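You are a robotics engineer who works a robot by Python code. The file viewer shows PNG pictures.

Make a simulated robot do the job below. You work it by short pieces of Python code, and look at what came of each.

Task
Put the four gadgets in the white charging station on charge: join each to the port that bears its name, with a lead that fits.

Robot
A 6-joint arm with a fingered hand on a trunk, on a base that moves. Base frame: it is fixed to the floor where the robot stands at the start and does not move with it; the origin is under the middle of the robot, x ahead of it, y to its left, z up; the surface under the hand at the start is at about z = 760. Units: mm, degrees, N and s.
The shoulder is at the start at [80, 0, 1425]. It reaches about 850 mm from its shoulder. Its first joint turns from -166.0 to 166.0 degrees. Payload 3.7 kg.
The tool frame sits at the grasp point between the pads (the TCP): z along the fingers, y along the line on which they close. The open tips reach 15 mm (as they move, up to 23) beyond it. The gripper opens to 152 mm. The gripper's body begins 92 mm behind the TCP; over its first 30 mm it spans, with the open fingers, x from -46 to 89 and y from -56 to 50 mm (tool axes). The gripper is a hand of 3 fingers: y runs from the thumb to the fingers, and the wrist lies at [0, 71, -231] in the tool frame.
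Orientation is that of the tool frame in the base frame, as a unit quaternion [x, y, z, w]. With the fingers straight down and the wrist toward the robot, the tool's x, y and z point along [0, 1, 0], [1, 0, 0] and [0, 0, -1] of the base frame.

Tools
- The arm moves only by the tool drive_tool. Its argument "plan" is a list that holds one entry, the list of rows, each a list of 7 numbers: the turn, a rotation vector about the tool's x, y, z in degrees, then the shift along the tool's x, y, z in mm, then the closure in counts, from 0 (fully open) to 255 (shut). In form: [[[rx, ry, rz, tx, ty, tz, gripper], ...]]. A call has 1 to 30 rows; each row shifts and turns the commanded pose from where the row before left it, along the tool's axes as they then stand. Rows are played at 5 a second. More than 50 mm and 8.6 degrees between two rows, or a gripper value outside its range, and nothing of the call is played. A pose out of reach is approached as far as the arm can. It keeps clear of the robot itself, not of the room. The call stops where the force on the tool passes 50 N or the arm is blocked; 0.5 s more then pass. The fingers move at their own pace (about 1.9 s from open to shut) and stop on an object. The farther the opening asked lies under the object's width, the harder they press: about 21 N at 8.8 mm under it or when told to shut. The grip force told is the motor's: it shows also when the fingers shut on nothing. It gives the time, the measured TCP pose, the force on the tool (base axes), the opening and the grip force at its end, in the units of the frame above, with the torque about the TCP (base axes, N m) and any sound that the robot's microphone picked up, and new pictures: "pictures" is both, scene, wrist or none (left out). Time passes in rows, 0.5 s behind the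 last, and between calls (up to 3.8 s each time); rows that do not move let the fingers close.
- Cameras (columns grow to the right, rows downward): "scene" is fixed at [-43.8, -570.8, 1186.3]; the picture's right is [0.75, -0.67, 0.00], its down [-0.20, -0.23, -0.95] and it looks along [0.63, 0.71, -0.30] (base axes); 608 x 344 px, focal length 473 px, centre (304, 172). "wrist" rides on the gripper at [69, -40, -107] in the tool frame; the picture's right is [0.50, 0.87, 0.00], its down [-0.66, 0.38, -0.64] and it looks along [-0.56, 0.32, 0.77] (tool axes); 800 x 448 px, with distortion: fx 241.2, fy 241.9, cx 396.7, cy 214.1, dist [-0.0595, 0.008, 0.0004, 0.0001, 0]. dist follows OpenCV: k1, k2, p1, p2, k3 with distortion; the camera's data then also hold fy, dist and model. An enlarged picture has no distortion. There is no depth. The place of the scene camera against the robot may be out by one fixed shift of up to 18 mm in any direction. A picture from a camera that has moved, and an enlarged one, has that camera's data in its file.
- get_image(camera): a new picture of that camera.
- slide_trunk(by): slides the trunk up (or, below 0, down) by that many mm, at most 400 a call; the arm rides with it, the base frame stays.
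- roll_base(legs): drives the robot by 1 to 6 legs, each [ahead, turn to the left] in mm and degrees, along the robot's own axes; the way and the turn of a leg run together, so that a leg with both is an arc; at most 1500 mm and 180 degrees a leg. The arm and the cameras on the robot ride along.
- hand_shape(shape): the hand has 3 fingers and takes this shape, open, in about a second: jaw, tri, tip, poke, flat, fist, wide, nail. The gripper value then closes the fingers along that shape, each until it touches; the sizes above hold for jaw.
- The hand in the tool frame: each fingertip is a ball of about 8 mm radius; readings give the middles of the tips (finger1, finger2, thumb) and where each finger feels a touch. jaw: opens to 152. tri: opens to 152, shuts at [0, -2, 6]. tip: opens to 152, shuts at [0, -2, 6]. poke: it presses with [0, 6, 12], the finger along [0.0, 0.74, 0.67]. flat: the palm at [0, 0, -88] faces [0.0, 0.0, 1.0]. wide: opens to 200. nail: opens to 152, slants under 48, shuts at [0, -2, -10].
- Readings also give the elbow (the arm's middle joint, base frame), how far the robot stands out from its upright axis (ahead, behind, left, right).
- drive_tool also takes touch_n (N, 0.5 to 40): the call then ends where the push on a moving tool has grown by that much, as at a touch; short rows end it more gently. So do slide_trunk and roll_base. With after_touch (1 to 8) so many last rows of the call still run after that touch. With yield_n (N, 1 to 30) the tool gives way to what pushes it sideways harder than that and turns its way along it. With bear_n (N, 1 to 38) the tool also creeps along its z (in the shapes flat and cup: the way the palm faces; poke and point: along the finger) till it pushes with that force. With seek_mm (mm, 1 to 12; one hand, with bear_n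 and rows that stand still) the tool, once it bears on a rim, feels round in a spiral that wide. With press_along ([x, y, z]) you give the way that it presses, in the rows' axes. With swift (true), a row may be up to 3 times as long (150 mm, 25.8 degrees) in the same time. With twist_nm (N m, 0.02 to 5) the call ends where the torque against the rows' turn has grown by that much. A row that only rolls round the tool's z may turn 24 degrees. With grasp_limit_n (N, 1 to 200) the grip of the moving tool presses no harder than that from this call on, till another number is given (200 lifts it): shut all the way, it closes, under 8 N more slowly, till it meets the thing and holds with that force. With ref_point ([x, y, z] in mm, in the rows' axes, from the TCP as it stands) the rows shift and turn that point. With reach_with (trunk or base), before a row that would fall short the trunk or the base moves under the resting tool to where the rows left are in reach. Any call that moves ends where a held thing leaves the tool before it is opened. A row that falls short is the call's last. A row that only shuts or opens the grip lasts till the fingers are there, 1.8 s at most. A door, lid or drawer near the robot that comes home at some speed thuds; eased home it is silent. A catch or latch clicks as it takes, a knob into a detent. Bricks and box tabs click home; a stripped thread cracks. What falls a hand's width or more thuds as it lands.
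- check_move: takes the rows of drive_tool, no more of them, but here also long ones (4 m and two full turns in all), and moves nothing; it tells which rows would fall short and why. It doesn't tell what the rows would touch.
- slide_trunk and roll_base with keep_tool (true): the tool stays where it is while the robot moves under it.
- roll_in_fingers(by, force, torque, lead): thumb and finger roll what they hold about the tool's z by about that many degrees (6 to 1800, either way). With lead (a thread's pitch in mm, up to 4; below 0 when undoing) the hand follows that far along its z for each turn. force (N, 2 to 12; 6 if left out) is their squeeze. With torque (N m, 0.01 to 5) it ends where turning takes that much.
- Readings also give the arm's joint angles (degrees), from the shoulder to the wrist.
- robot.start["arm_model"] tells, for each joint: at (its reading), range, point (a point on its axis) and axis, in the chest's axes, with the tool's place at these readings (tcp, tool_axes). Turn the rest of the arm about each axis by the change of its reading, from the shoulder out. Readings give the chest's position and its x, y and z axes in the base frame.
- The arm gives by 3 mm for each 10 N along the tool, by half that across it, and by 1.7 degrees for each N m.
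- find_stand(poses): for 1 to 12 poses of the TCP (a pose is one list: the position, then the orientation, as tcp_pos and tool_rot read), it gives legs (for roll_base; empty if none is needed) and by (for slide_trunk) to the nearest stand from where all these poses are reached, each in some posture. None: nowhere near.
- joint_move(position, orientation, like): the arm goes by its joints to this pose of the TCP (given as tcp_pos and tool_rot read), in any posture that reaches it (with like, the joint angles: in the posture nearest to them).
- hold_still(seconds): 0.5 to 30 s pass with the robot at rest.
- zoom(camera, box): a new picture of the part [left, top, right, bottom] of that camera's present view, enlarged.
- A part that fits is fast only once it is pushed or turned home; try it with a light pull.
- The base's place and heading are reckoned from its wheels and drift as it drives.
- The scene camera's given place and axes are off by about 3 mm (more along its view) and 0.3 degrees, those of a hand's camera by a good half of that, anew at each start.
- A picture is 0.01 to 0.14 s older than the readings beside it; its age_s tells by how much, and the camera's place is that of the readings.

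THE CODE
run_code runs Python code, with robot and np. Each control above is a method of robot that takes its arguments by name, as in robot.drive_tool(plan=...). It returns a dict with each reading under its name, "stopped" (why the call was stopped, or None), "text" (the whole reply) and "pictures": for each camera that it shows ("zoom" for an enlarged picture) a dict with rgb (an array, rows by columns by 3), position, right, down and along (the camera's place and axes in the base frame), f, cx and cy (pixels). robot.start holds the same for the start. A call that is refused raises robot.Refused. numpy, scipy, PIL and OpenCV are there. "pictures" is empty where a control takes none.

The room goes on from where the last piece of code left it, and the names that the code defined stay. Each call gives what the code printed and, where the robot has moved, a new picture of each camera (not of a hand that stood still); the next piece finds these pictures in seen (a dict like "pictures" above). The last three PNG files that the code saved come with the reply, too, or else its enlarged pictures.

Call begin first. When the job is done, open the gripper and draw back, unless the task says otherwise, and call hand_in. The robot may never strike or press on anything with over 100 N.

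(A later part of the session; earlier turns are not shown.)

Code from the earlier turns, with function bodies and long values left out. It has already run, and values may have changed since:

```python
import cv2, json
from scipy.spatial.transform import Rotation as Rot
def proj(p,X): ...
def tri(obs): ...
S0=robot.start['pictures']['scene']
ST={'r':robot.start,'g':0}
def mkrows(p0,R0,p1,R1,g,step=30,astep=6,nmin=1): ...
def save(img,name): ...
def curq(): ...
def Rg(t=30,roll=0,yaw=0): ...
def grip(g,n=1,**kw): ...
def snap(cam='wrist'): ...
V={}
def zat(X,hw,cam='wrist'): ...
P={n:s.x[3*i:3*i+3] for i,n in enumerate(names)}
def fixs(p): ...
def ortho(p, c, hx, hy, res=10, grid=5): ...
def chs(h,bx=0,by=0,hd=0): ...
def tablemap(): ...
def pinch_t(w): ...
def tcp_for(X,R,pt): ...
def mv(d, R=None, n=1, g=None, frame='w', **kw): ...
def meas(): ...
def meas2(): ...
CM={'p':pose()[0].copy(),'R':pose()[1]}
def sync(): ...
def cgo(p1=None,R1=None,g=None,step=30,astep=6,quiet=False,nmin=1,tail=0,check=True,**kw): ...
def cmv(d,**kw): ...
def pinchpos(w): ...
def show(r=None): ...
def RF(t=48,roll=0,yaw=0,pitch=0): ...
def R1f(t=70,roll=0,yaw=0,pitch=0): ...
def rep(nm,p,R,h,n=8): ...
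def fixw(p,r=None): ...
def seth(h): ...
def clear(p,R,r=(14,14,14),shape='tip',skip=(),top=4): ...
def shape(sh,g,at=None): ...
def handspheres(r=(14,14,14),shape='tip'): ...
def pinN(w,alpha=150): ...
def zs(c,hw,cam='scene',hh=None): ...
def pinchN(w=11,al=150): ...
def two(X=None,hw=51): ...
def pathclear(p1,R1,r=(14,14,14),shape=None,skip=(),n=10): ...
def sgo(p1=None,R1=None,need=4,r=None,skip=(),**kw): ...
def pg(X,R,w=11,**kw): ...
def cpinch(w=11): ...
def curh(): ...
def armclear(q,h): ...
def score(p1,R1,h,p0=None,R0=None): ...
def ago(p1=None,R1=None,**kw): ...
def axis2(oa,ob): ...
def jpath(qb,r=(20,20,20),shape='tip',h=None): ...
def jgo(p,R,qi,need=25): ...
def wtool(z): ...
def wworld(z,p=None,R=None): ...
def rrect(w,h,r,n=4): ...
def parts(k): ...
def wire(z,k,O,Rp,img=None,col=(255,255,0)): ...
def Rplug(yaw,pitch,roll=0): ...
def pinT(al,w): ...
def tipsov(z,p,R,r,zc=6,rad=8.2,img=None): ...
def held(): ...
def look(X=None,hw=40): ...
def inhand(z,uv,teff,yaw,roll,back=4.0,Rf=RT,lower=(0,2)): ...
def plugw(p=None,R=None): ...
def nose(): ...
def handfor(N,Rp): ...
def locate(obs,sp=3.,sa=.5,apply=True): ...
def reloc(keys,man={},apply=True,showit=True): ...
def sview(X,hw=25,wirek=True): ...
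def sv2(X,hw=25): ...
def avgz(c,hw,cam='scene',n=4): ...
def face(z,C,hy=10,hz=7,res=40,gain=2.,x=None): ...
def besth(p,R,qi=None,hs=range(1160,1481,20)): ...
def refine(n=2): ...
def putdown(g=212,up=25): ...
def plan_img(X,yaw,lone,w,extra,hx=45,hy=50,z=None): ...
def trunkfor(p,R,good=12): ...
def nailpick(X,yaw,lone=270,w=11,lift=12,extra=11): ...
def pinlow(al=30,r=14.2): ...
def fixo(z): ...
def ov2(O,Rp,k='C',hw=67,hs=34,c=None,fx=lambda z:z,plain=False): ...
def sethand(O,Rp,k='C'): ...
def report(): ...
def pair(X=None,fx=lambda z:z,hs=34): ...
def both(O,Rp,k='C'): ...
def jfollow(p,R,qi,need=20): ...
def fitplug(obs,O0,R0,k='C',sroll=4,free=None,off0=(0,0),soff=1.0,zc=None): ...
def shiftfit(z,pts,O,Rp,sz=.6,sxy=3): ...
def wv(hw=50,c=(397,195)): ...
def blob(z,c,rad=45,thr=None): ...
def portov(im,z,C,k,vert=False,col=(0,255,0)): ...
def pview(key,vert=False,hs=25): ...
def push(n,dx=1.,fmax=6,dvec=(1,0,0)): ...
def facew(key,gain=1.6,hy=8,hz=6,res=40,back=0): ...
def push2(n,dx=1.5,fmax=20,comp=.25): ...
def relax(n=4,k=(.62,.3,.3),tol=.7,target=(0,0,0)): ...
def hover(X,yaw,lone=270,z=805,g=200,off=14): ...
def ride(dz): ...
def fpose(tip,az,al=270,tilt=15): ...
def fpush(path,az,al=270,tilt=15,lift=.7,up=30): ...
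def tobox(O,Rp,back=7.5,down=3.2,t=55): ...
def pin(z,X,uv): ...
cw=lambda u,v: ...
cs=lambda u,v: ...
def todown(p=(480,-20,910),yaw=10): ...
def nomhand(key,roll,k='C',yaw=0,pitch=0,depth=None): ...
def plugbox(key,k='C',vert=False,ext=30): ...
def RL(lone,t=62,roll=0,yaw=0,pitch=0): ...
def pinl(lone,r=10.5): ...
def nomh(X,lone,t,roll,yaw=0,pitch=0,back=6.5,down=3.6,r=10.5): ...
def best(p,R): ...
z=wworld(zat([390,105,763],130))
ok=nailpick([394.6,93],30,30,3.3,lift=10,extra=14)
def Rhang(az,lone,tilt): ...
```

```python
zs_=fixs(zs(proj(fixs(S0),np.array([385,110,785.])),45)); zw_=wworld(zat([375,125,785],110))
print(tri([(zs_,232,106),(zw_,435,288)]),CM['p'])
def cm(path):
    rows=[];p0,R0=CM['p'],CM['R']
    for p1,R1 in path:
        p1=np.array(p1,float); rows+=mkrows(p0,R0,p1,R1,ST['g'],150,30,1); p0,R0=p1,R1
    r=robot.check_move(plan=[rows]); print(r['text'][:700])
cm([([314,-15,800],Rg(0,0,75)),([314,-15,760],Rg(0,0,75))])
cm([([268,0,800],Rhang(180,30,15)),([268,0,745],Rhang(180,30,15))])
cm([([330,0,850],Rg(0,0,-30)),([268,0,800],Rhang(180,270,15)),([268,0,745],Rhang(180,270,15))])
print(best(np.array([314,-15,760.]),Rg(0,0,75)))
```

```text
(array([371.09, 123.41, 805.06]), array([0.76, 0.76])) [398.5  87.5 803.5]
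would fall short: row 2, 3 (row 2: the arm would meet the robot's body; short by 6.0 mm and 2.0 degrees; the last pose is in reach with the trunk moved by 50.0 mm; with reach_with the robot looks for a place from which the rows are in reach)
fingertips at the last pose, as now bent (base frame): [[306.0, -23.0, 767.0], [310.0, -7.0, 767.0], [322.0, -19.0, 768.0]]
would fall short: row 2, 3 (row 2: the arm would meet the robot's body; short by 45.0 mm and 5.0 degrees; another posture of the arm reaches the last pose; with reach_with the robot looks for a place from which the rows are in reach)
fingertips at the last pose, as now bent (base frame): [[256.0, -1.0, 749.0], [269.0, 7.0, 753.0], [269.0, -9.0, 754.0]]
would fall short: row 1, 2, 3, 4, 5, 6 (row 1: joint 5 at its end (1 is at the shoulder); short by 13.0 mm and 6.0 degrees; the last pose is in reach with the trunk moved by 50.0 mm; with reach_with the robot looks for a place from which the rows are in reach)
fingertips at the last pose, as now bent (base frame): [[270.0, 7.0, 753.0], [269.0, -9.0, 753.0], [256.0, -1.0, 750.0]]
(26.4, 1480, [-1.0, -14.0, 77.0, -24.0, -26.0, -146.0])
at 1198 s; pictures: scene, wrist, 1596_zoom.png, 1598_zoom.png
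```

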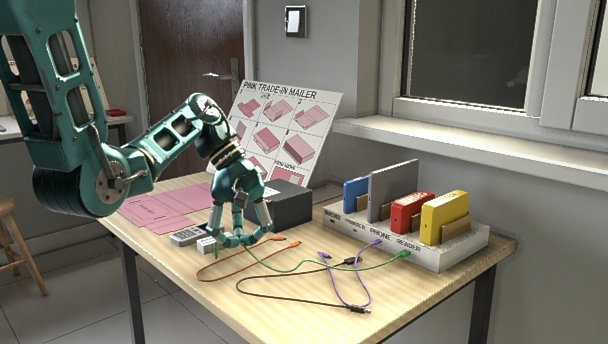

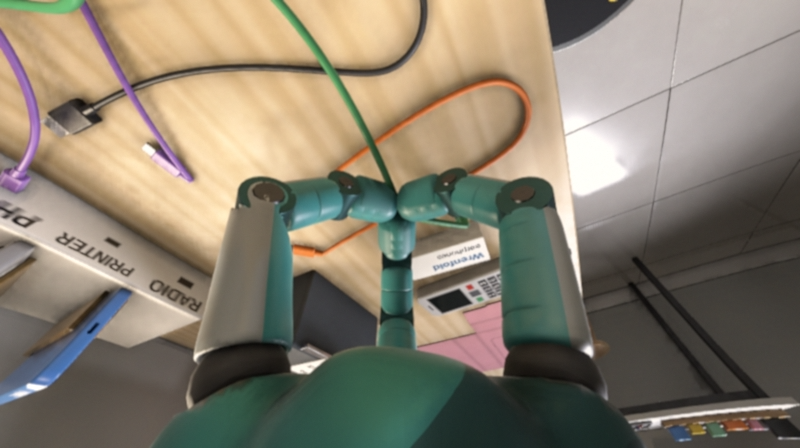

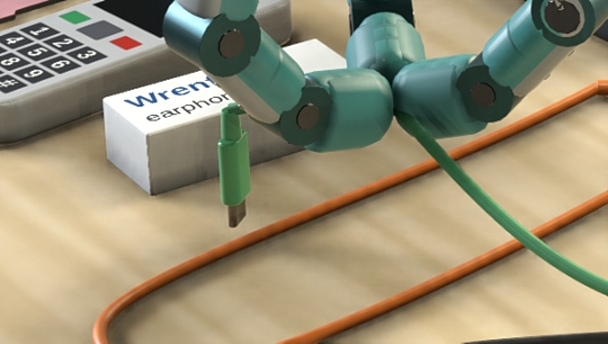

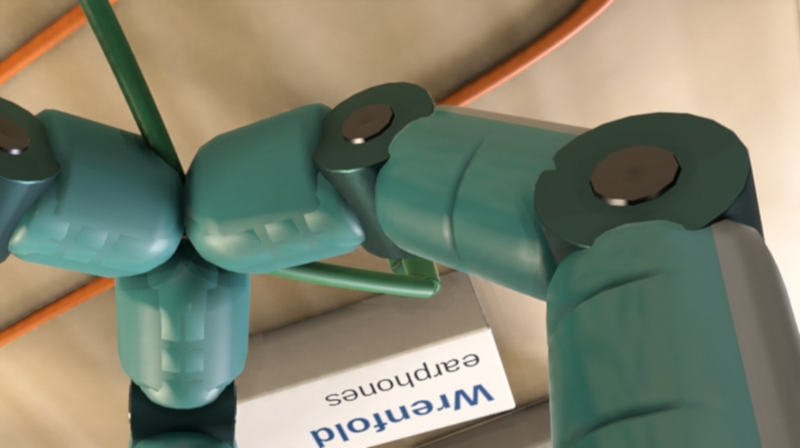

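```python
seth(1450); print(curq(),CM['p'])
cm([([310,-12,803],Rg(0,0,70)),([310,-12,760],Rg(0,0,70))])
r=sgo([350,40,803],Rg(0,0,52),step=6,astep=3); print(r['stopped'])
r=sgo([310,-12,803],Rg(0,0,70),step=6,astep=3,tail=5); show(); refine(1)
zs_=fixs(zs(proj(fixs(S0),np.array([290,0,780.])),60)); zw_=wworld(zat([280,0,785],130))
save(zs_['rgb'],'a.png'); save(zw_['rgb'],'b.png'); save(ortho(wworld(snap('wrist')),[320,-20,760],70,110,res=4,grid=10),'c.png')
```

```text
[-27.5   5.5  73.8 -40.4 -80.2 -84.9] [397.4  86.8 800.7]
every row is in reach
fingertips at the last pose, as now bent (base frame): [[303.0, -18.0, 770.0], [308.0, -3.0, 770.0], [319.0, -15.0, 771.0]]
None
z [310.2, -11.9, 805.2] F [0.1, 0.32, -0.17] w 1.2 gf 5.1 tips [[7.6, 4.4, -9.1], [-7.9, 5.0, -8.2], [-0.3, -9.3, -9.7]] touch None 
refine [ 0.27 -0.13  1.47] [-0.19 -0.13  0.05]
at 1208 s; pictures: scene, wrist, a.png, b.png, c.png
```

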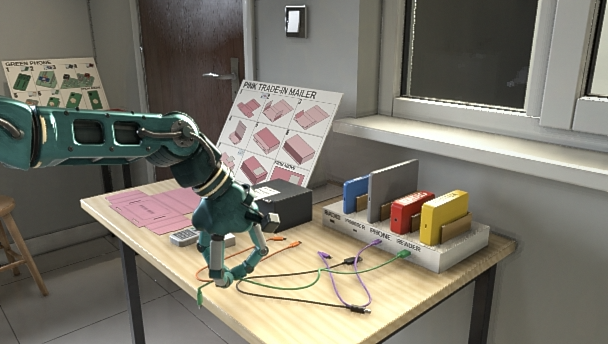

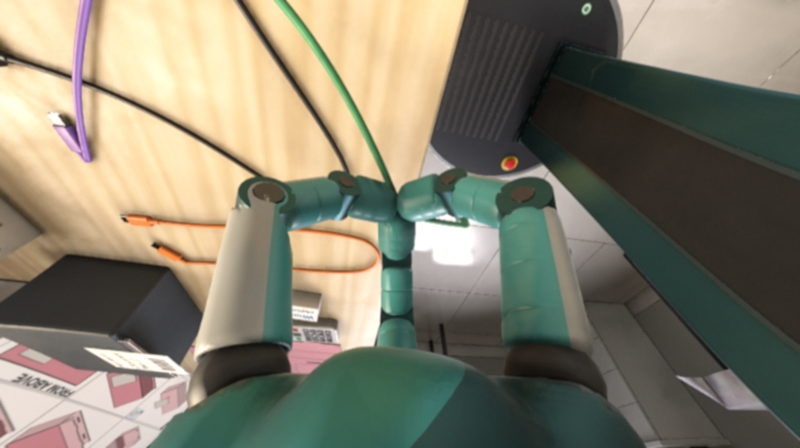

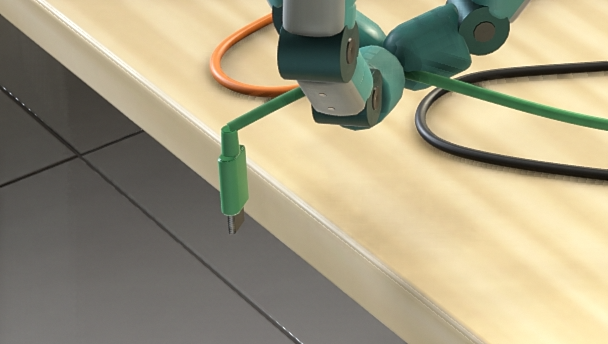

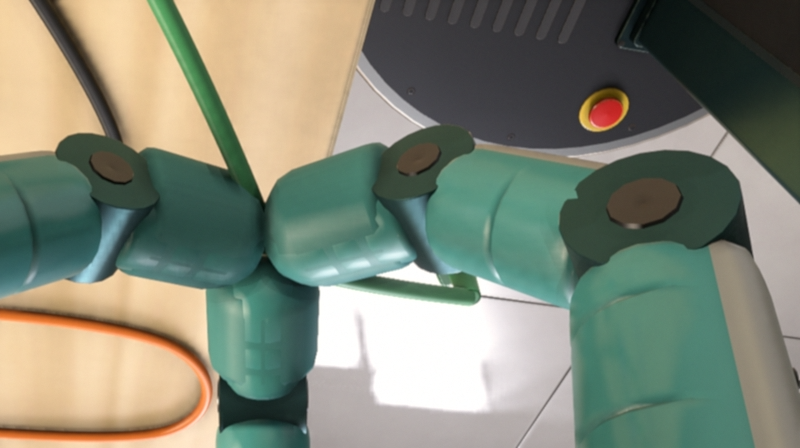

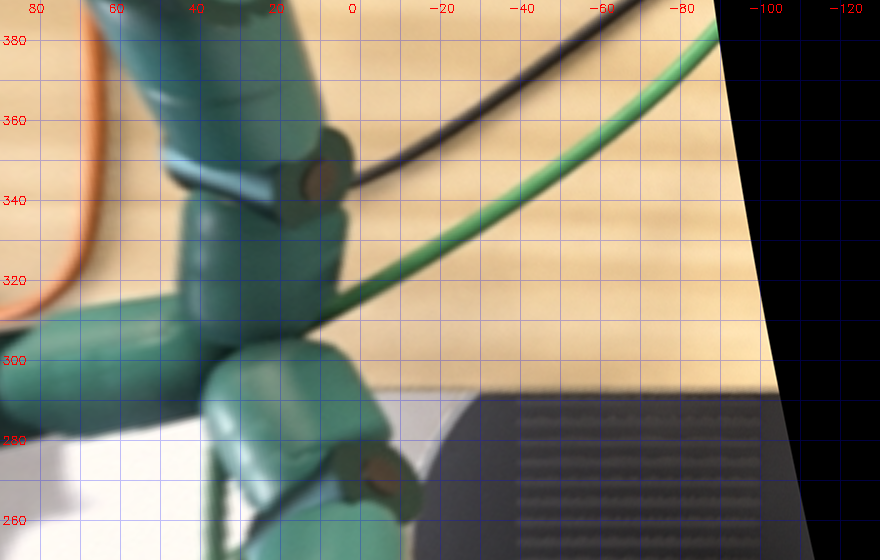

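```python
cm([([306,-75,790],Rg(0,0,60)),([306,-75,759],Rg(0,0,60))])
r=sgo([306,-75,785],Rg(0,0,60),step=6,astep=3,tail=2); print(r['stopped'],curq())
r=cgo([306,-75,764],step=3,quiet=True,touch_n=1.5,tail=0); grip(255,4); show()
zs_=fixs(zs(proj(fixs(S0),np.array([330,-70,760.])),100)); zw_=wworld(zat([280,-65,760],130))
save(zs_['rgb'],'a.png'); save(zw_['rgb'],'b.png')
```

```text
every row is in reach
fingertips at the last pose, as now bent (base frame): [[297.0, -79.0, 767.0], [305.0, -65.0, 767.0], [314.0, -79.0, 768.0]]
None [  13.5  -18.4   93.8  -17.1  -37.8 -153.6]
z [306.5, -74.6, 763.2] F [0.16, -0.04, -0.04] w 1.2 gf 4.9 tips [[7.6, 4.4, -9.1], [-7.9, 5.0, -8.2], [-0.3, -9.3, -9.7]] touch None
at 1214 s; pictures: scene, wrist, a.png, b.png
```

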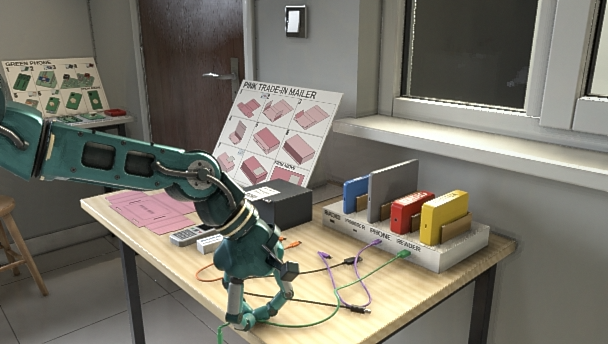

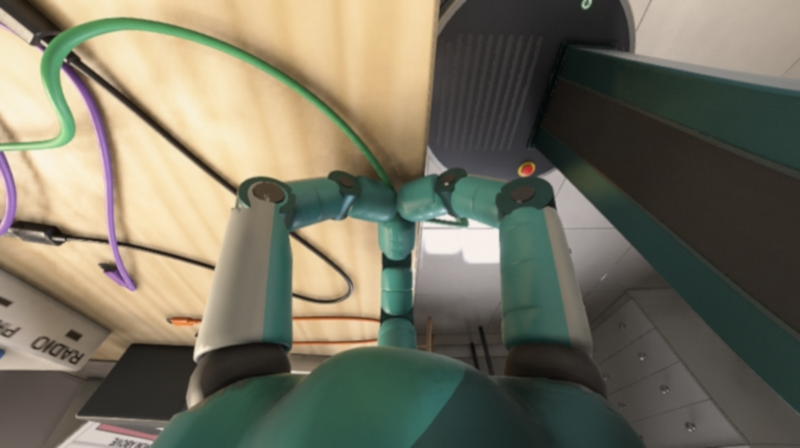

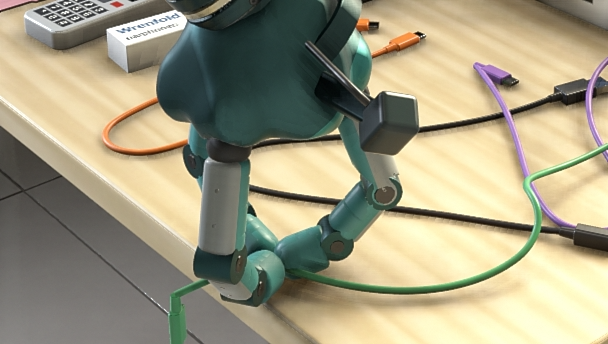

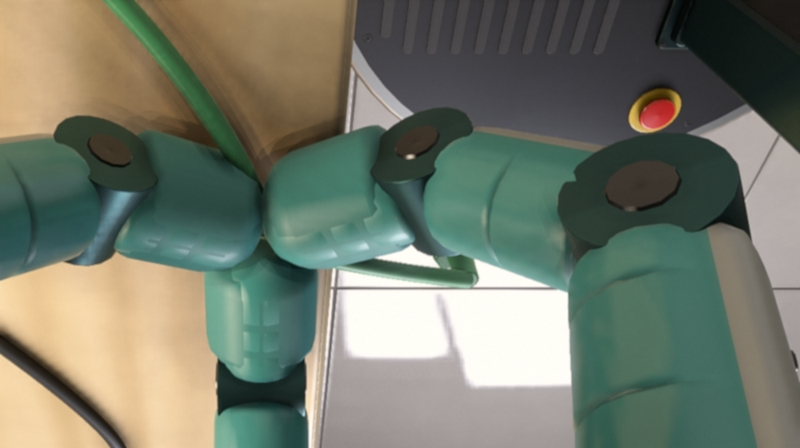

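```python
cm([([303,20,790],Rg(0,0,105)),([303,20,759],Rg(0,0,105))])
cmv([0,0,20],step=5,quiet=True)
r=sgo([303,20,790],Rg(0,0,105),step=6,astep=3,tail=4); print(r['stopped'],curq())
m,z=tablemap(); save(ortho(z,[440,-20,762],200,200,res=2.2,grid=25),'a.png')
```

```text
would fall short: row 1, 2, 3 (row 1: joint 6 at its end (1 is at the shoulder); short by 5.0 mm and 3.0 degrees; another posture of the arm reaches the last pose; with reach_with the robot looks for a place from which the rows are in reach)
fingertips at the last pose, as now bent (base frame): [[300.0, 11.0, 767.0], [296.0, 27.0, 767.0], [312.0, 23.0, 768.0]]
Traceback (most recent call last):
  File "code259", line 3, in <module>
    r=sgo([303,20,790],Rg(0,0,105),step=6,astep=3,tail=4); print(r['stopped'],curq())
  File "code64", line 13, in sgo
    return cgo(p1,R1,**kw)
  File "code28", line 10, in cgo
    if me>0.5 or mm<0.5: raise Exception(f'unreachable {q} {mm} {me}')
                         ^^^^^^^^^^^^^^^^^^^^^^^^^^^^^^^^^^^^^^^^^^^^^
Exception: unreachable [ -15.72  -22.03   96.42   -9.14  -34.23 -172.  ] 2.842170943040401e-14 32.27602459501829
at 1215 s; pictures: scene, wrist
```

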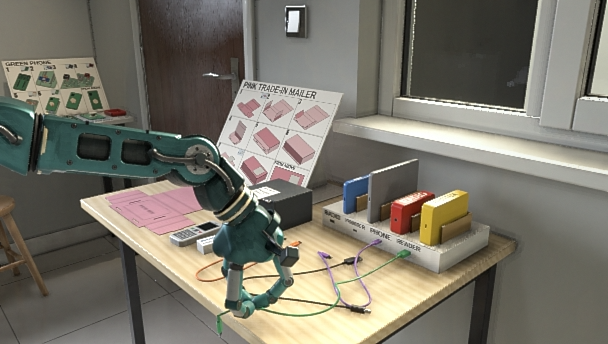

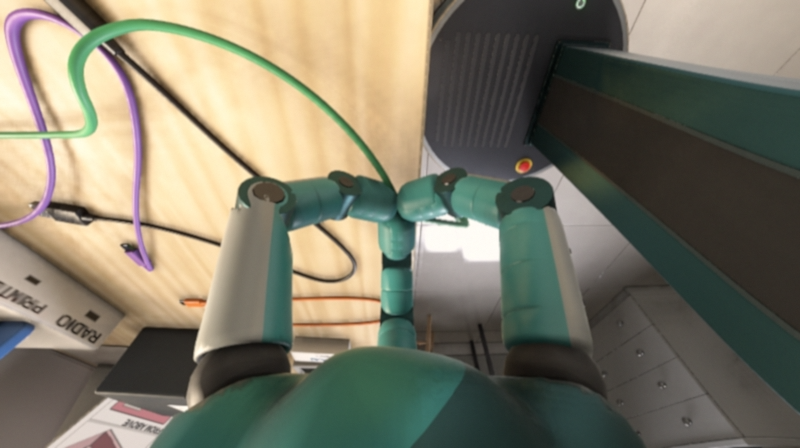

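```python
cm([([297,35,785],Rg(0,0,84)),([297,35,759],Rg(0,0,84))])
r=sgo([297,35,785],Rg(0,0,84),step=6,astep=3,tail=4); print(r['stopped'],curq())
save(ortho(wworld(snap('wrist')),[380,-20,762],130,130,res=3.2,grid=25),'a.png')
```

```text
every row is in reach
fingertips at the last pose, as now bent (base frame): [[291.0, 28.0, 767.0], [293.0, 44.0, 767.0], [306.0, 34.0, 768.0]]
None [ -16.8  -20.8   95.3  -23.7  -39.4 -143.3]
at 1220 s; pictures: scene, wrist, a.png
```

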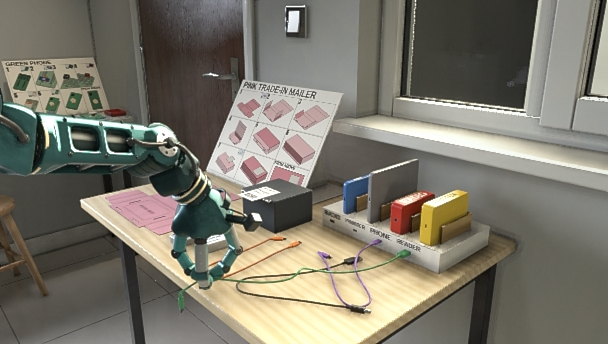

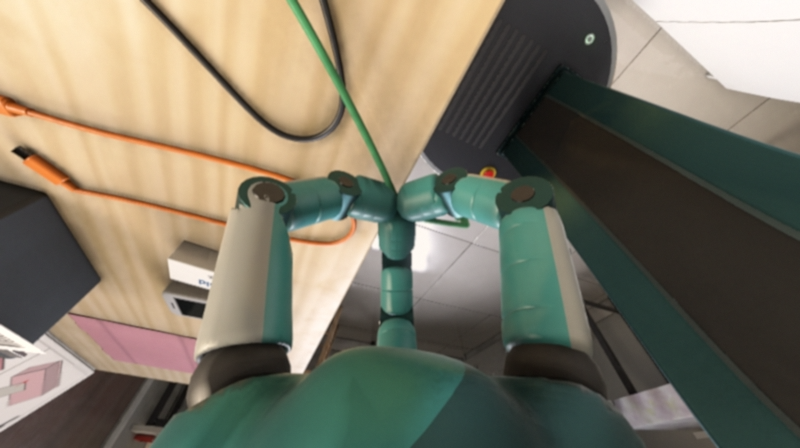

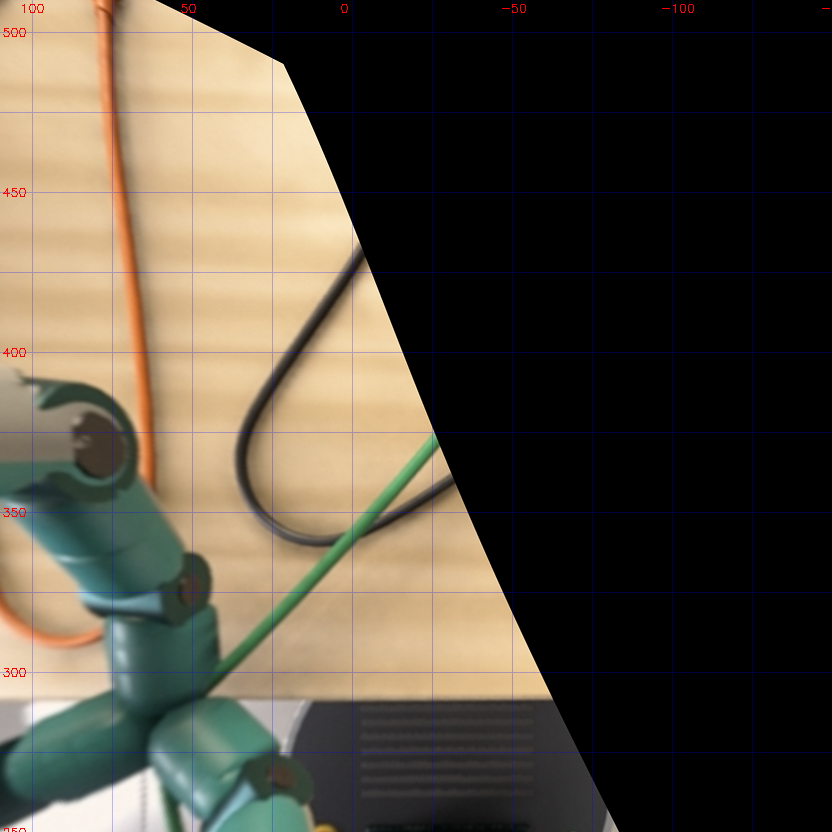

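```python
sgo([299,35,772],Rg(0,0,90),step=4,astep=3,tail=1)
r=cgo([299,35,759.5],step=1.5,quiet=True,touch_n=1.5); show()
ims=[]
for g in (248,240,230,215):
    grip(g,4,grasp_limit_n=200); ims.append(zs(proj(fixs(S0),np.array([285,45,755.])),40)['rgb'])
show()
save(np.vstack([np.hstack(ims[:2]),np.hstack(ims[2:])]),'a.png')
```

```text
z [298.8, 35.3, 759.4] F [-0.6, -1.1, 0.4] w 1.2 gf 4.9 tips [[7.6, 4.4, -9.1], [-7.9, 5.0, -8.2], [-0.3, -9.3, -9.7]] touch None 
z [299.1, 35.4, 759.6] F [0.04, 0.15, 0.04] w 22.7 gf 0.1 tips [[17.4, 10.1, -9.3], [-17.3, 10.1, -10.3], [0.1, -19.4, -11.0]] touch None
at 1228 s; pictures: scene, wrist, a.png
```

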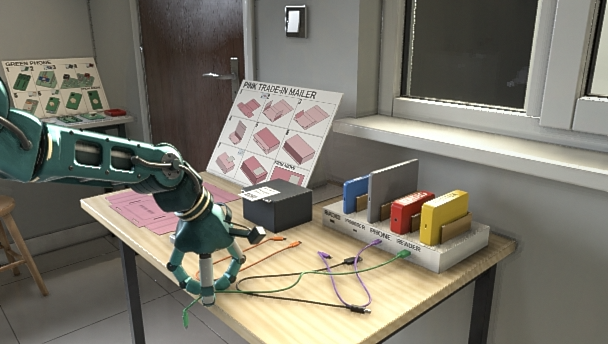

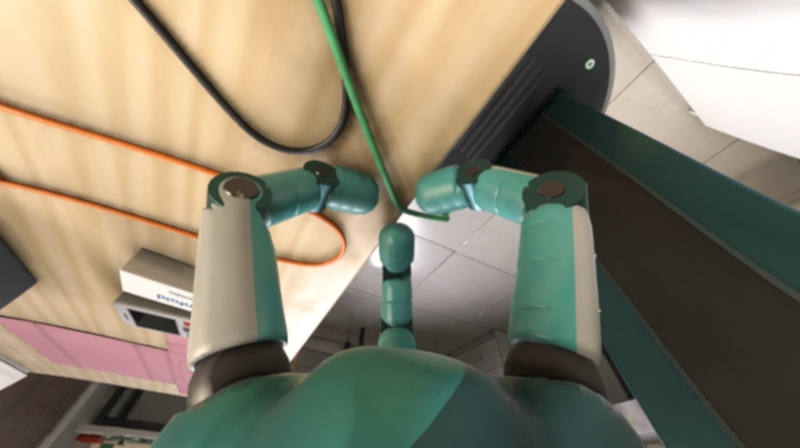

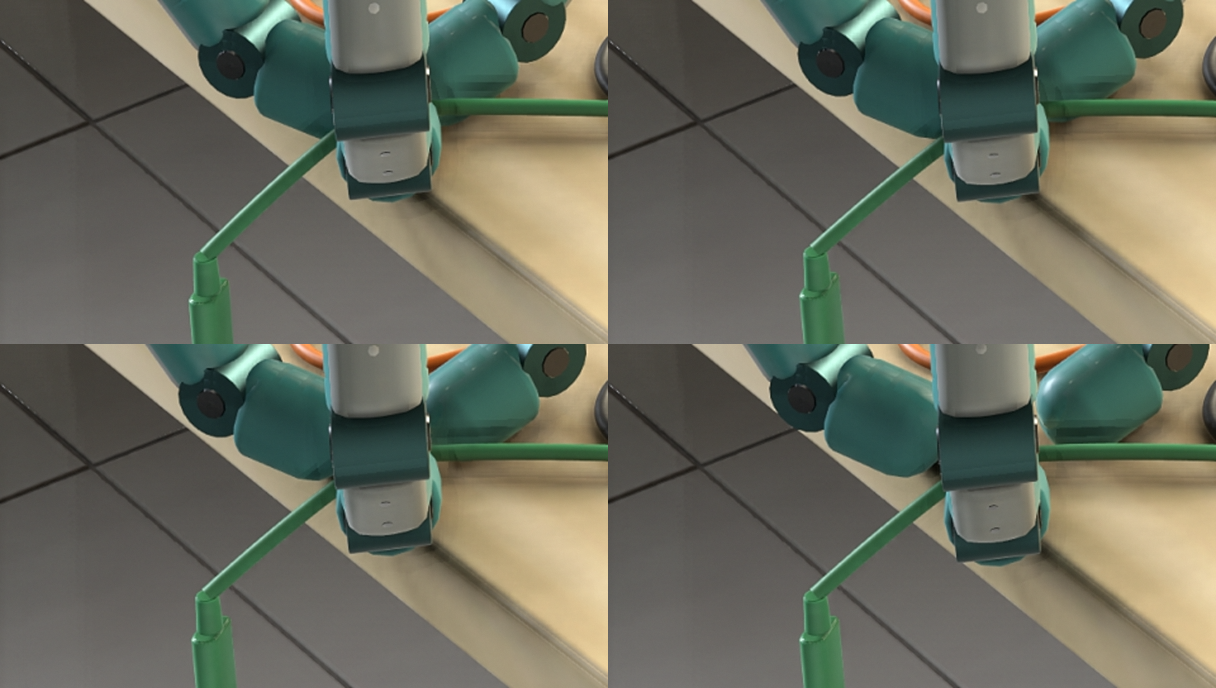

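```python
cmv([0,0,30],step=6,quiet=True,tail=1); 
sgo([285,25,800],Rg(0,0,60),step=8,tail=4); refine(1)
V['os']=fixs(zs(proj(fixs(S0),np.array([262,30,742.])),28)); V['w']=wworld(zat([258,30,745],60))
save(V['w']['rgb'],'a.png'); save(V['os']['rgb'],'b.png')
```

```text
refine [ 0.97 -0.07  0.13] [-0.05  0.06 -0.  ]
at 1231 s; pictures: scene, wrist, a.png, b.png
```

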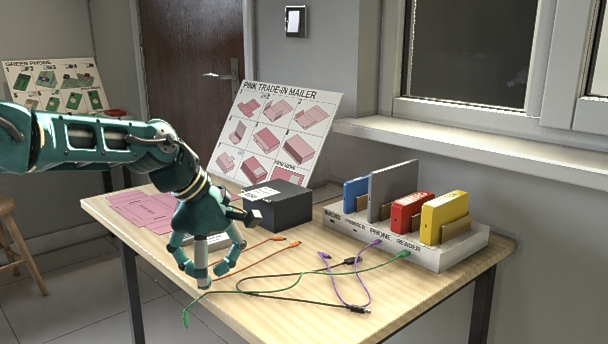

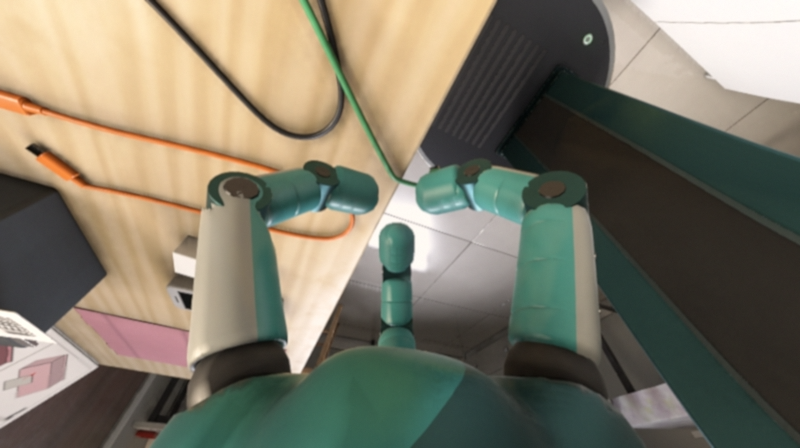

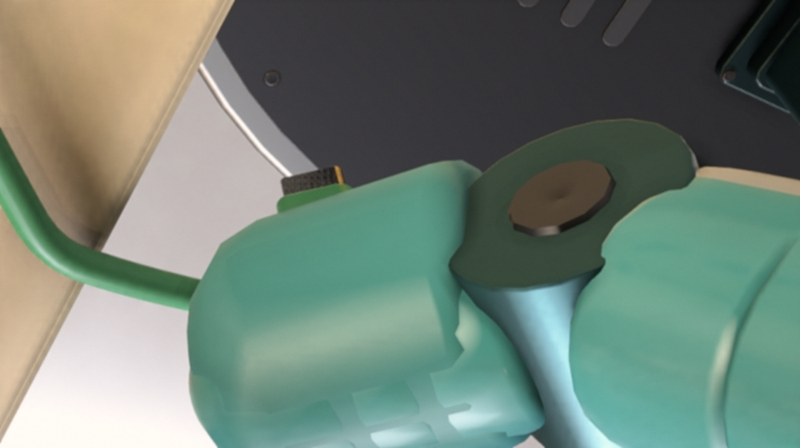

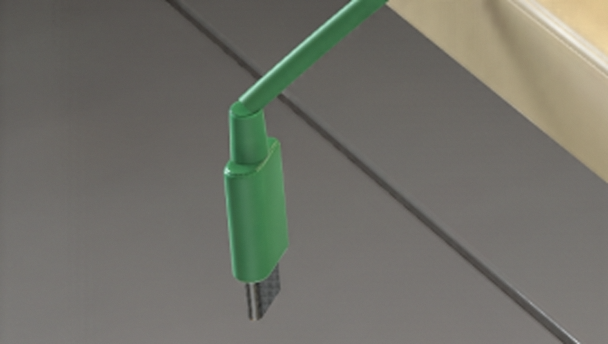

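```python
sgo([330,25,850],Rg(0,0,45),step=15,tail=1); shape('tip',222)
for c in (0,15,30,45,60):
    R=RL(c,90); p=P['grey']-[18+6+5,0,0]
    print(c,best(p,R),clear(p,R,(10,10,10),'tip',top=2))
for tl in (0,10,20):
    R=Rhang(195,30,tl); print(tl,best(np.array([258,30,745.]),R),clear(np.array([258,30,745.]),R,(17,17,17),'tip',top=2)); cm([([258,30,800],R),([258,30,745],R)])
```

```text
0 (35.8, 1320, [16.0, 8.0, 61.0, 104.0, -59.0, -25.0]) [(12.3, 'grey', 'f10'), (12.3, 'grey', 'f20')]
15 (54.1, 1280, [16.0, 3.0, 80.0, 83.0, -54.0, -13.0]) [(12.3, 'grey', 'f10'), (12.4, 'grey', 'f20')]
30 (62.0, 1280, [14.0, 2.0, 85.0, 68.0, -52.0, -12.0]) [(12.3, 'grey', 'f10'), (12.6, 'grey', 'f20')]
45 (62.6, 1320, [12.0, 3.0, 79.0, 60.0, -45.0, -21.0]) [(12.3, 'grey', 'f10'), (12.4, 'grey', 'th0')]
60 (64.6, 1320, [10.0, 2.0, 82.0, 43.0, -41.0, -17.0]) [(12.3, 'grey', 'f10'), (12.3, 'grey', 'th0')]
0 (51.0, 1480, [-32.0, -15.0, 74.0, -47.0, -59.0, -77.0]) [(-2.3, 'table', 'th1'), (3.8, 'table', 'th0')]
every row is in reach
fingertips at the last pose, as now bent (base frame): [[241.0, 27.0, 739.0], [262.0, 48.0, 739.0], [271.0, 18.0, 739.0]]
10 (46.8, 1480, [-38.0, -19.0, 74.0, -56.0, -56.0, -60.0]) [(0.1, 'table', 'th1'), (5.0, 'table', 'th0')]
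would fall short: row 1, 2 (row 1: the arm would meet the robot's body; short by 39.0 mm and 5.0 degrees; another posture of the arm reaches the last pose; with reach_with the robot looks for a place from which the rows are in reach)
fingertips at the last pose, as now bent (base frame): [[242.0, 27.0, 736.0], [263.0, 48.0, 741.0], [272.0, 18.0, 741.0]]
20 (44.6, 1480, [-48.0, -21.0, 70.0, -66.0, -58.0, -38.0]) [(3.4, 'table', 'th1'), (6.7, 'table', 'th0')]
would fall short: row 1, 2 (row 1: the arm would meet the robot's body; short by 55.0 mm and 13.0 degrees; another posture of the arm reaches the last pose; with reach_with the robot looks for a place from which the rows are in reach)
fingertips at the last pose, as now bent (base frame): [[244.0, 28.0, 733.0], [264.0, 48.0, 742.0], [272.0, 19.0, 742.0]]
at 1237 s; pictures: scene, wrist
```

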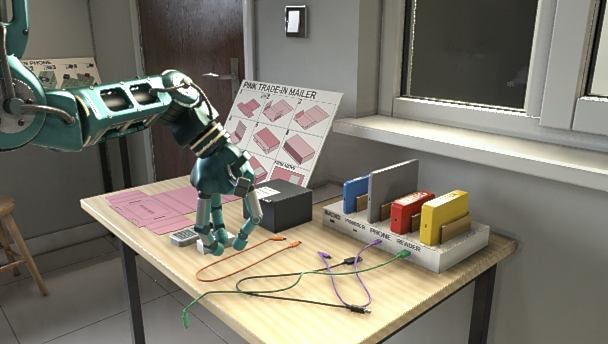

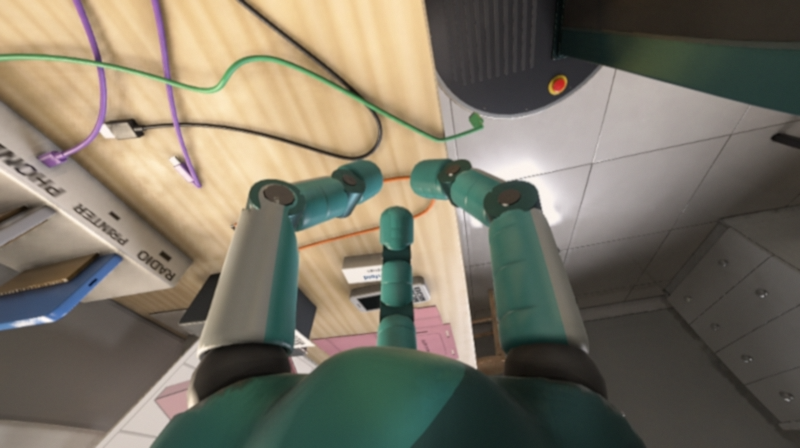

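```python
sgo([260,32,785],Rg(0,0,40),step=12,tail=3); refine(1)
V['os']=fixs(zs(proj(fixs(S0),np.array([262,30,745.])),34)); V['w']=wworld(zat([258,30,738],50))
save(V['w']['rgb'],'a.png'); save(V['os']['rgb'],'b.png')
```

```text
refine [-0.77  0.07 -0.03] [ 0.   -0.12 -0.23]
at 1240 s; pictures: scene, wrist, a.png, b.png
```

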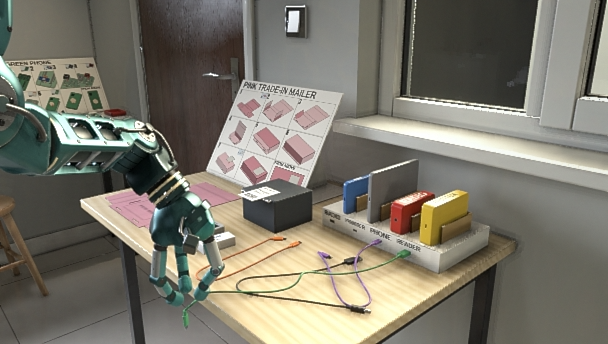

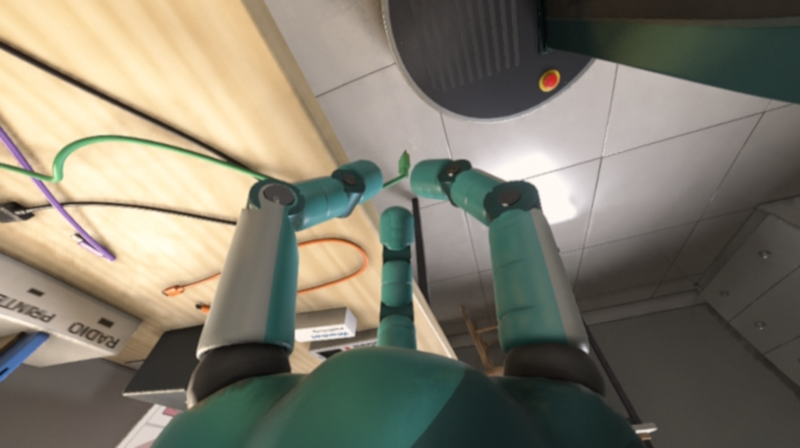

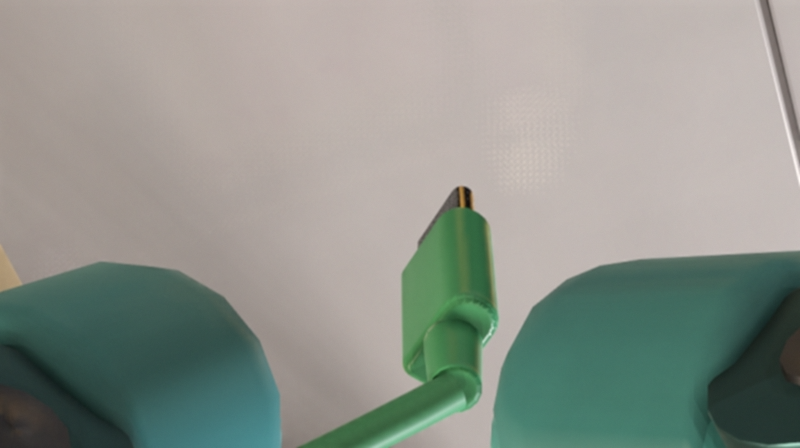

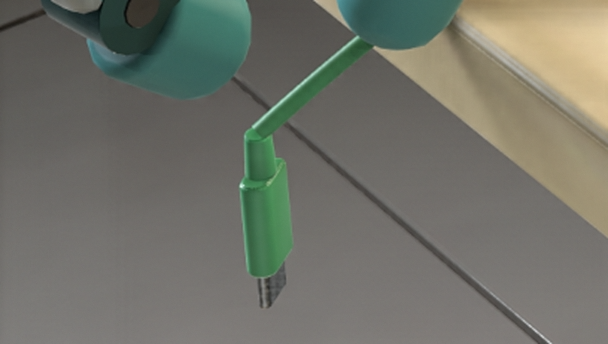

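```python
def Rdown(az): 
    y=np.array([np.cos(np.radians(az)),np.sin(np.radians(az)),0]); x=np.array([0,0,-1.]); return Rot.from_matrix(np.c_[x,y,np.cross(x,y)])
def describe(O,Rp):
    d=Rp.apply([1,0,0]); y=Rp.apply([0,1,0]); print('O',O.round(1),'axis',d.round(3),'wide az %.1f'%np.degrees(np.arctan2(y[1],y[0])))
w_,s_=V['w'],V['os']
obs=[(w_,-9,(456,388)),(w_,0,(452,338)),(w_,[24.7,4,0],(463,188)),(w_,[18,5.1,0],(465,209)),(w_,[0,5.1,0],(474,299)),
     (s_,-9,(258,135)),(s_,0,(263,174)),(s_,[24.7,4,0],(264,308)),(s_,[0,5.1,0],(251,189)),(s_,[0,-5.1,0],(277,160)),(s_,[18,5.1,0],(260,277))]
O,Rp=fitplug(obs,np.array([256,30,740.]),Rdown(217),'C',sroll=30,free=s_,soff=2,off0=(1,2)); describe(O,Rp)
save(np.hstack([cv2.resize(wire(w_,'C',O,Rp),(614,344),interpolation=cv2.INTER_AREA),wire(V['os2'],'C',O,Rp)]),'a.png')
```

```text
fit res mm [-0.45  0.16 -0.41  0.11 -0.15 -0.04  0.54 -0.04  0.45 -0.18  0.07 -0.47 -0.01  0.28  0.34 -0.37 -0.05  0.58 -0.36 -0.17 -0.02  0.19] scene off (right,up) [1.99 3.35]
O [257.   41.2 737. ] yaw -2.1 pitch -89.3 roll -129.1
O [257.   41.2 737. ] axis [ 0.01 -0.   -1.  ] wide az -143.0
at 1240 s; pictures: a.png
```

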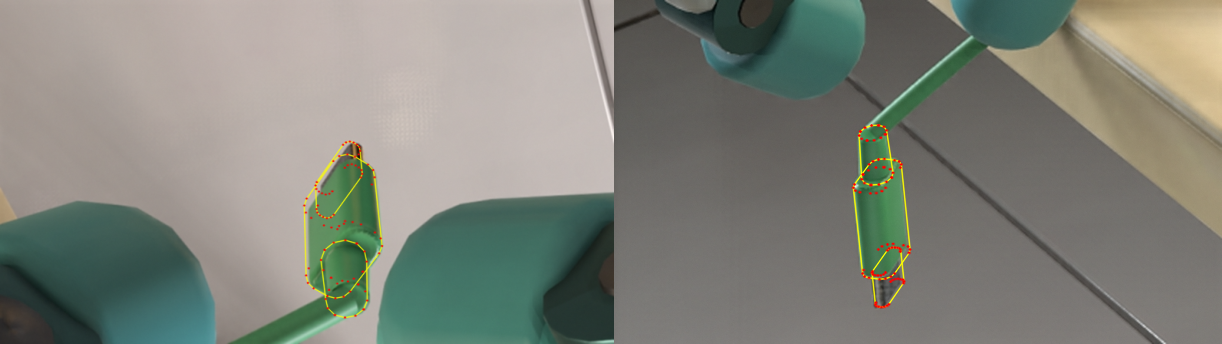

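```python
W1=V['w']; Ws=[]
for yw in (80,-5):
    cm([([258,40,778],Rg(0,0,yw))])
    sgo([258,40,778],Rg(0,0,yw),step=12,tail=3); refine(1); Ws.append(wworld(zat(O,45)))
save(np.hstack([w['rgb'] for w in Ws]),'a.png'); save(np.hstack([wire(w,'C',O,Rp) for w in Ws]),'b.png')
```

```text
would fall short: row 2 (row 2: the arm would meet the robot's body; short by 6.0 mm and 22.0 degrees; another posture of the arm reaches the last pose; with reach_with the robot looks for a place from which the rows are in reach)
fingertips at the last pose, as now bent (base frame): [[248.0, 28.0, 772.0], [253.0, 58.0, 772.0], [277.0, 38.0, 772.0]]
refine [-0.37 -0.1   0.3 ] [-0.   -0.   -0.07]
every row is in reach
fingertips at the last pose, as now bent (base frame): [[244.0, 50.0, 772.0], [275.0, 47.0, 772.0], [256.0, 22.0, 772.0]]
refine [-0.03 -0.53  0.33] [0.43 0.33 0.19]
at 1246 s; pictures: scene, wrist, a.png, b.png
```

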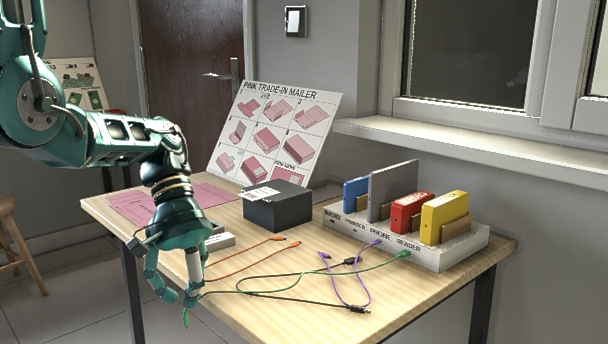

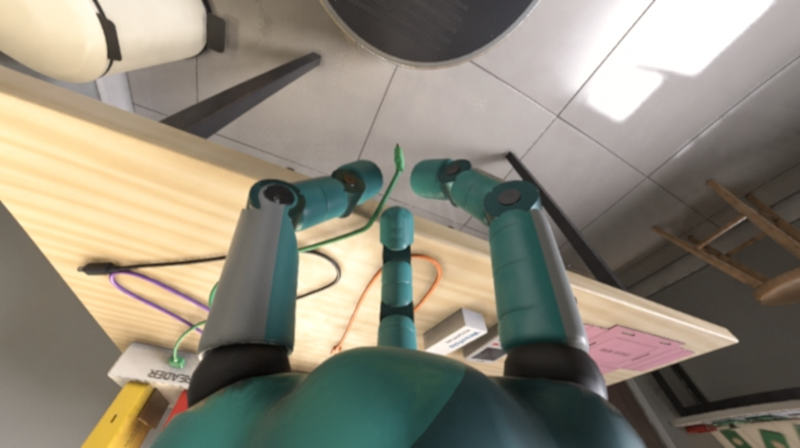

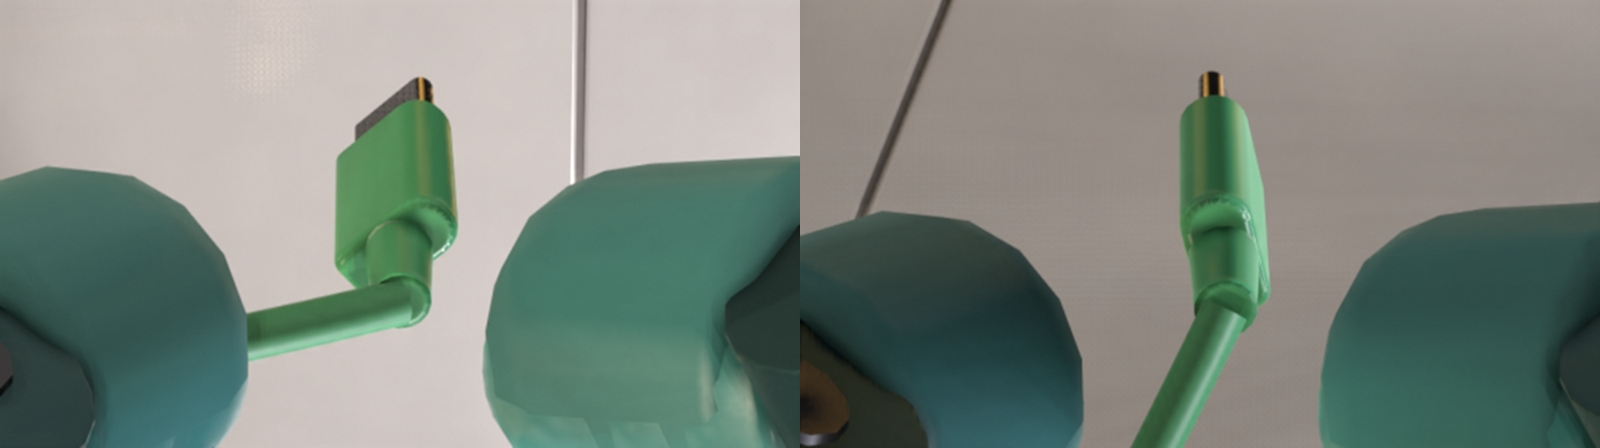

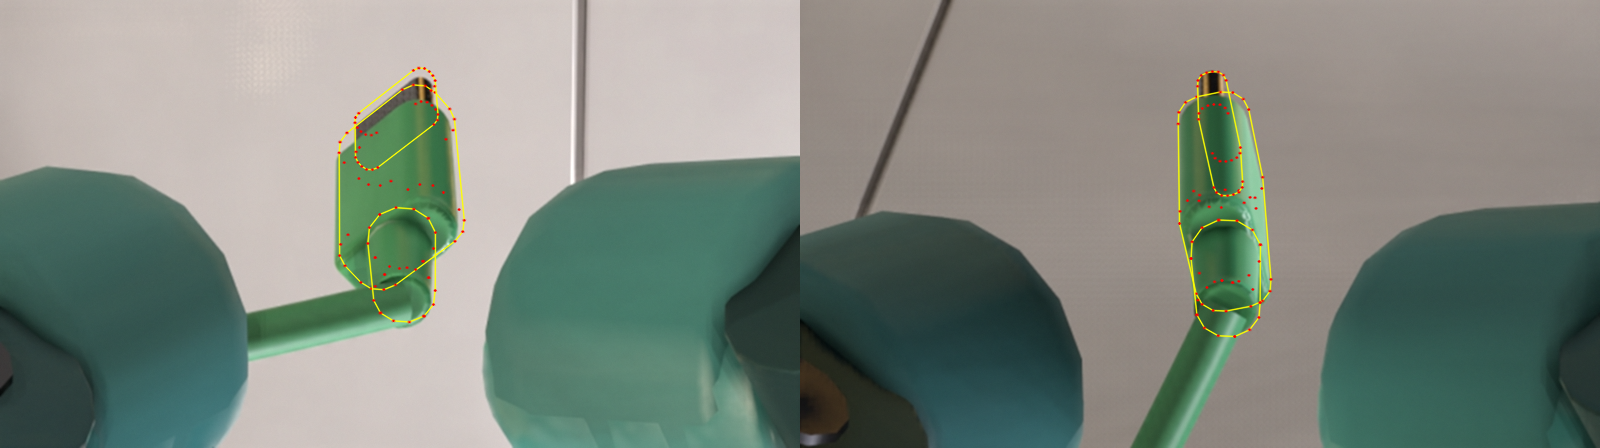

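```python
Rq=Rg(0,0,38); pq=O+[0,0,6+5.5]
print(clear(pq,Rq,(15,15,15),'tip',top=3)); cm([(pq+[0,0,25],Rq),(pq,Rq)])
sgo(pq+[0,0,25],Rq,step=10,g=228,tail=2,need=0); refine(1)
cgo(pq+[0,0,10],Rq,step=4,quiet=True)
r=cgo(pq,Rq,step=1.5,quiet=True,touch_n=1.5); grip(228,2); show()
ov2(O,Rp,'C',hw=55,hs=26,c=[397,190],fx=fixo)
```

```text
[(2.9, 'table', 'th1'), (8.5, 'table', 'th0'), (11.3, 'table', 'f21')]
every row is in reach
fingertips at the last pose, as now bent (base frame): [[240.0, 39.0, 742.0], [264.0, 58.0, 742.0], [268.0, 27.0, 742.0]]
refine [-0.41  0.66  0.23] [-0.34 -0.08 -0.34]
z [258.3, 41.1, 747.6] F [0.01, -0.31, -0.09] w 15.1 gf 0.0 tips [[14.4, 8.4, 6.3], [-14.2, 7.9, 5.6], [0.3, -16.6, 5.8]] touch None
at 1253 s; pictures: scene, wrist, a.png, b.png
```

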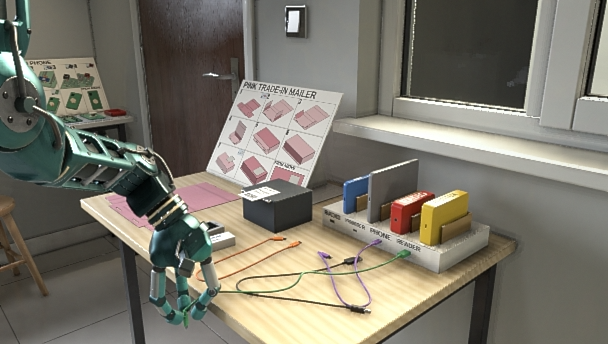

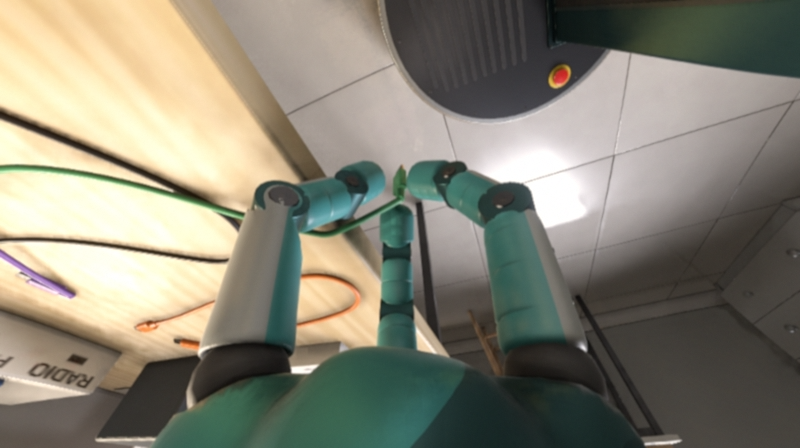

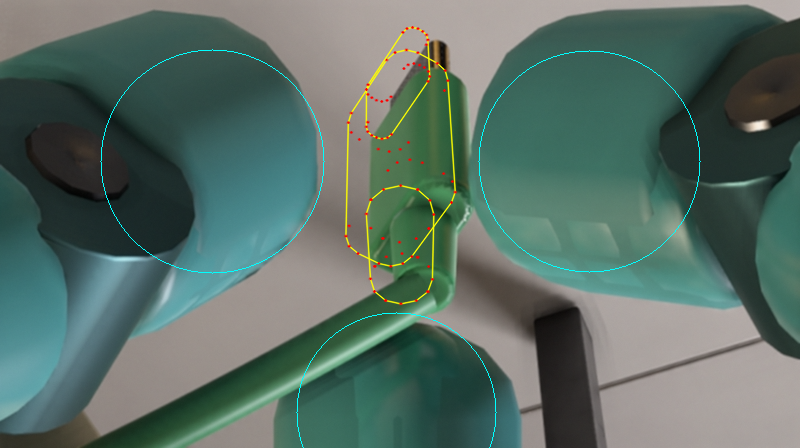

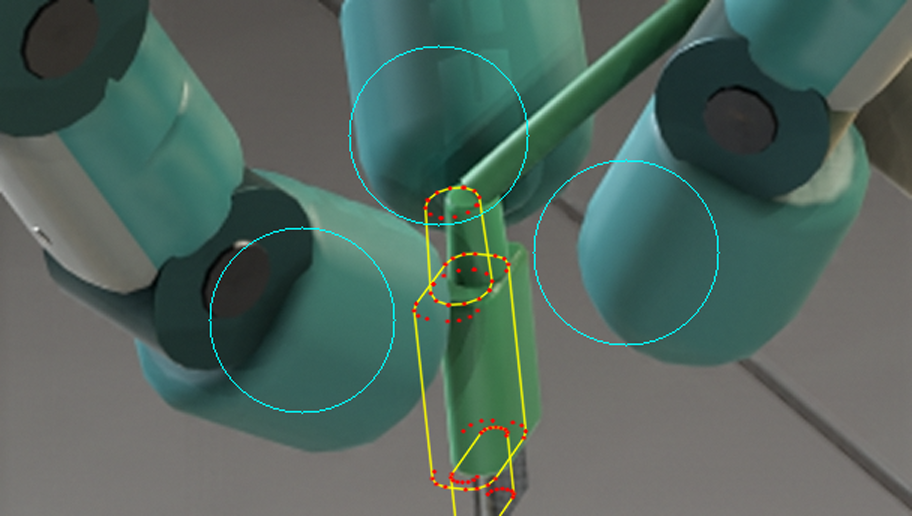

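```python
O2=shiftfit(V['w'],[(-9,(424,282)),(0,(422,237)),([24.7,4,0],(438,41))],O,Rp,sz=.8)
pq=O2+[0,0,6+5.5]; cgo(pq,Rq,quiet=True,tail=2)
grip(238,3,grasp_limit_n=3); show(); i1=wv(55,(397,190))
grip(249,4,grasp_limit_n=3); show(); i2=wv(55,(397,190))
save(np.hstack([i1,i2]),'a.png'); save(zs(proj(fixs(S0),O),26)['rgb'],'b.png')
```

```text
shift [-1.21  1.76  0.05] res [-0.01  0.72 -0.05 -0.89  0.04  0.16]
z [257.1, 42.2, 748.1] F [0.17, -0.01, -0.11] w 10.4 gf 0.0 tips [[9.7, 4.7, 4.6], [-9.9, 5.8, 4.8], [0.1, -11.1, 6.1]] touch None 
z [257.1, 42.2, 748.1] F [-0.2, 0.21, 0.09] w 5.1 gf 3.3 tips [[7.3, 4.5, 5.1], [-8.6, 5.3, 4.8], [0.1, -10.1, 5.8]] touch [[1.7, 1.1, 5.6], [-3.8, 0.8, 5.2], [0.0, -3.6, 7.3]]
at 1257 s; pictures: scene, wrist, a.png, b.png
```

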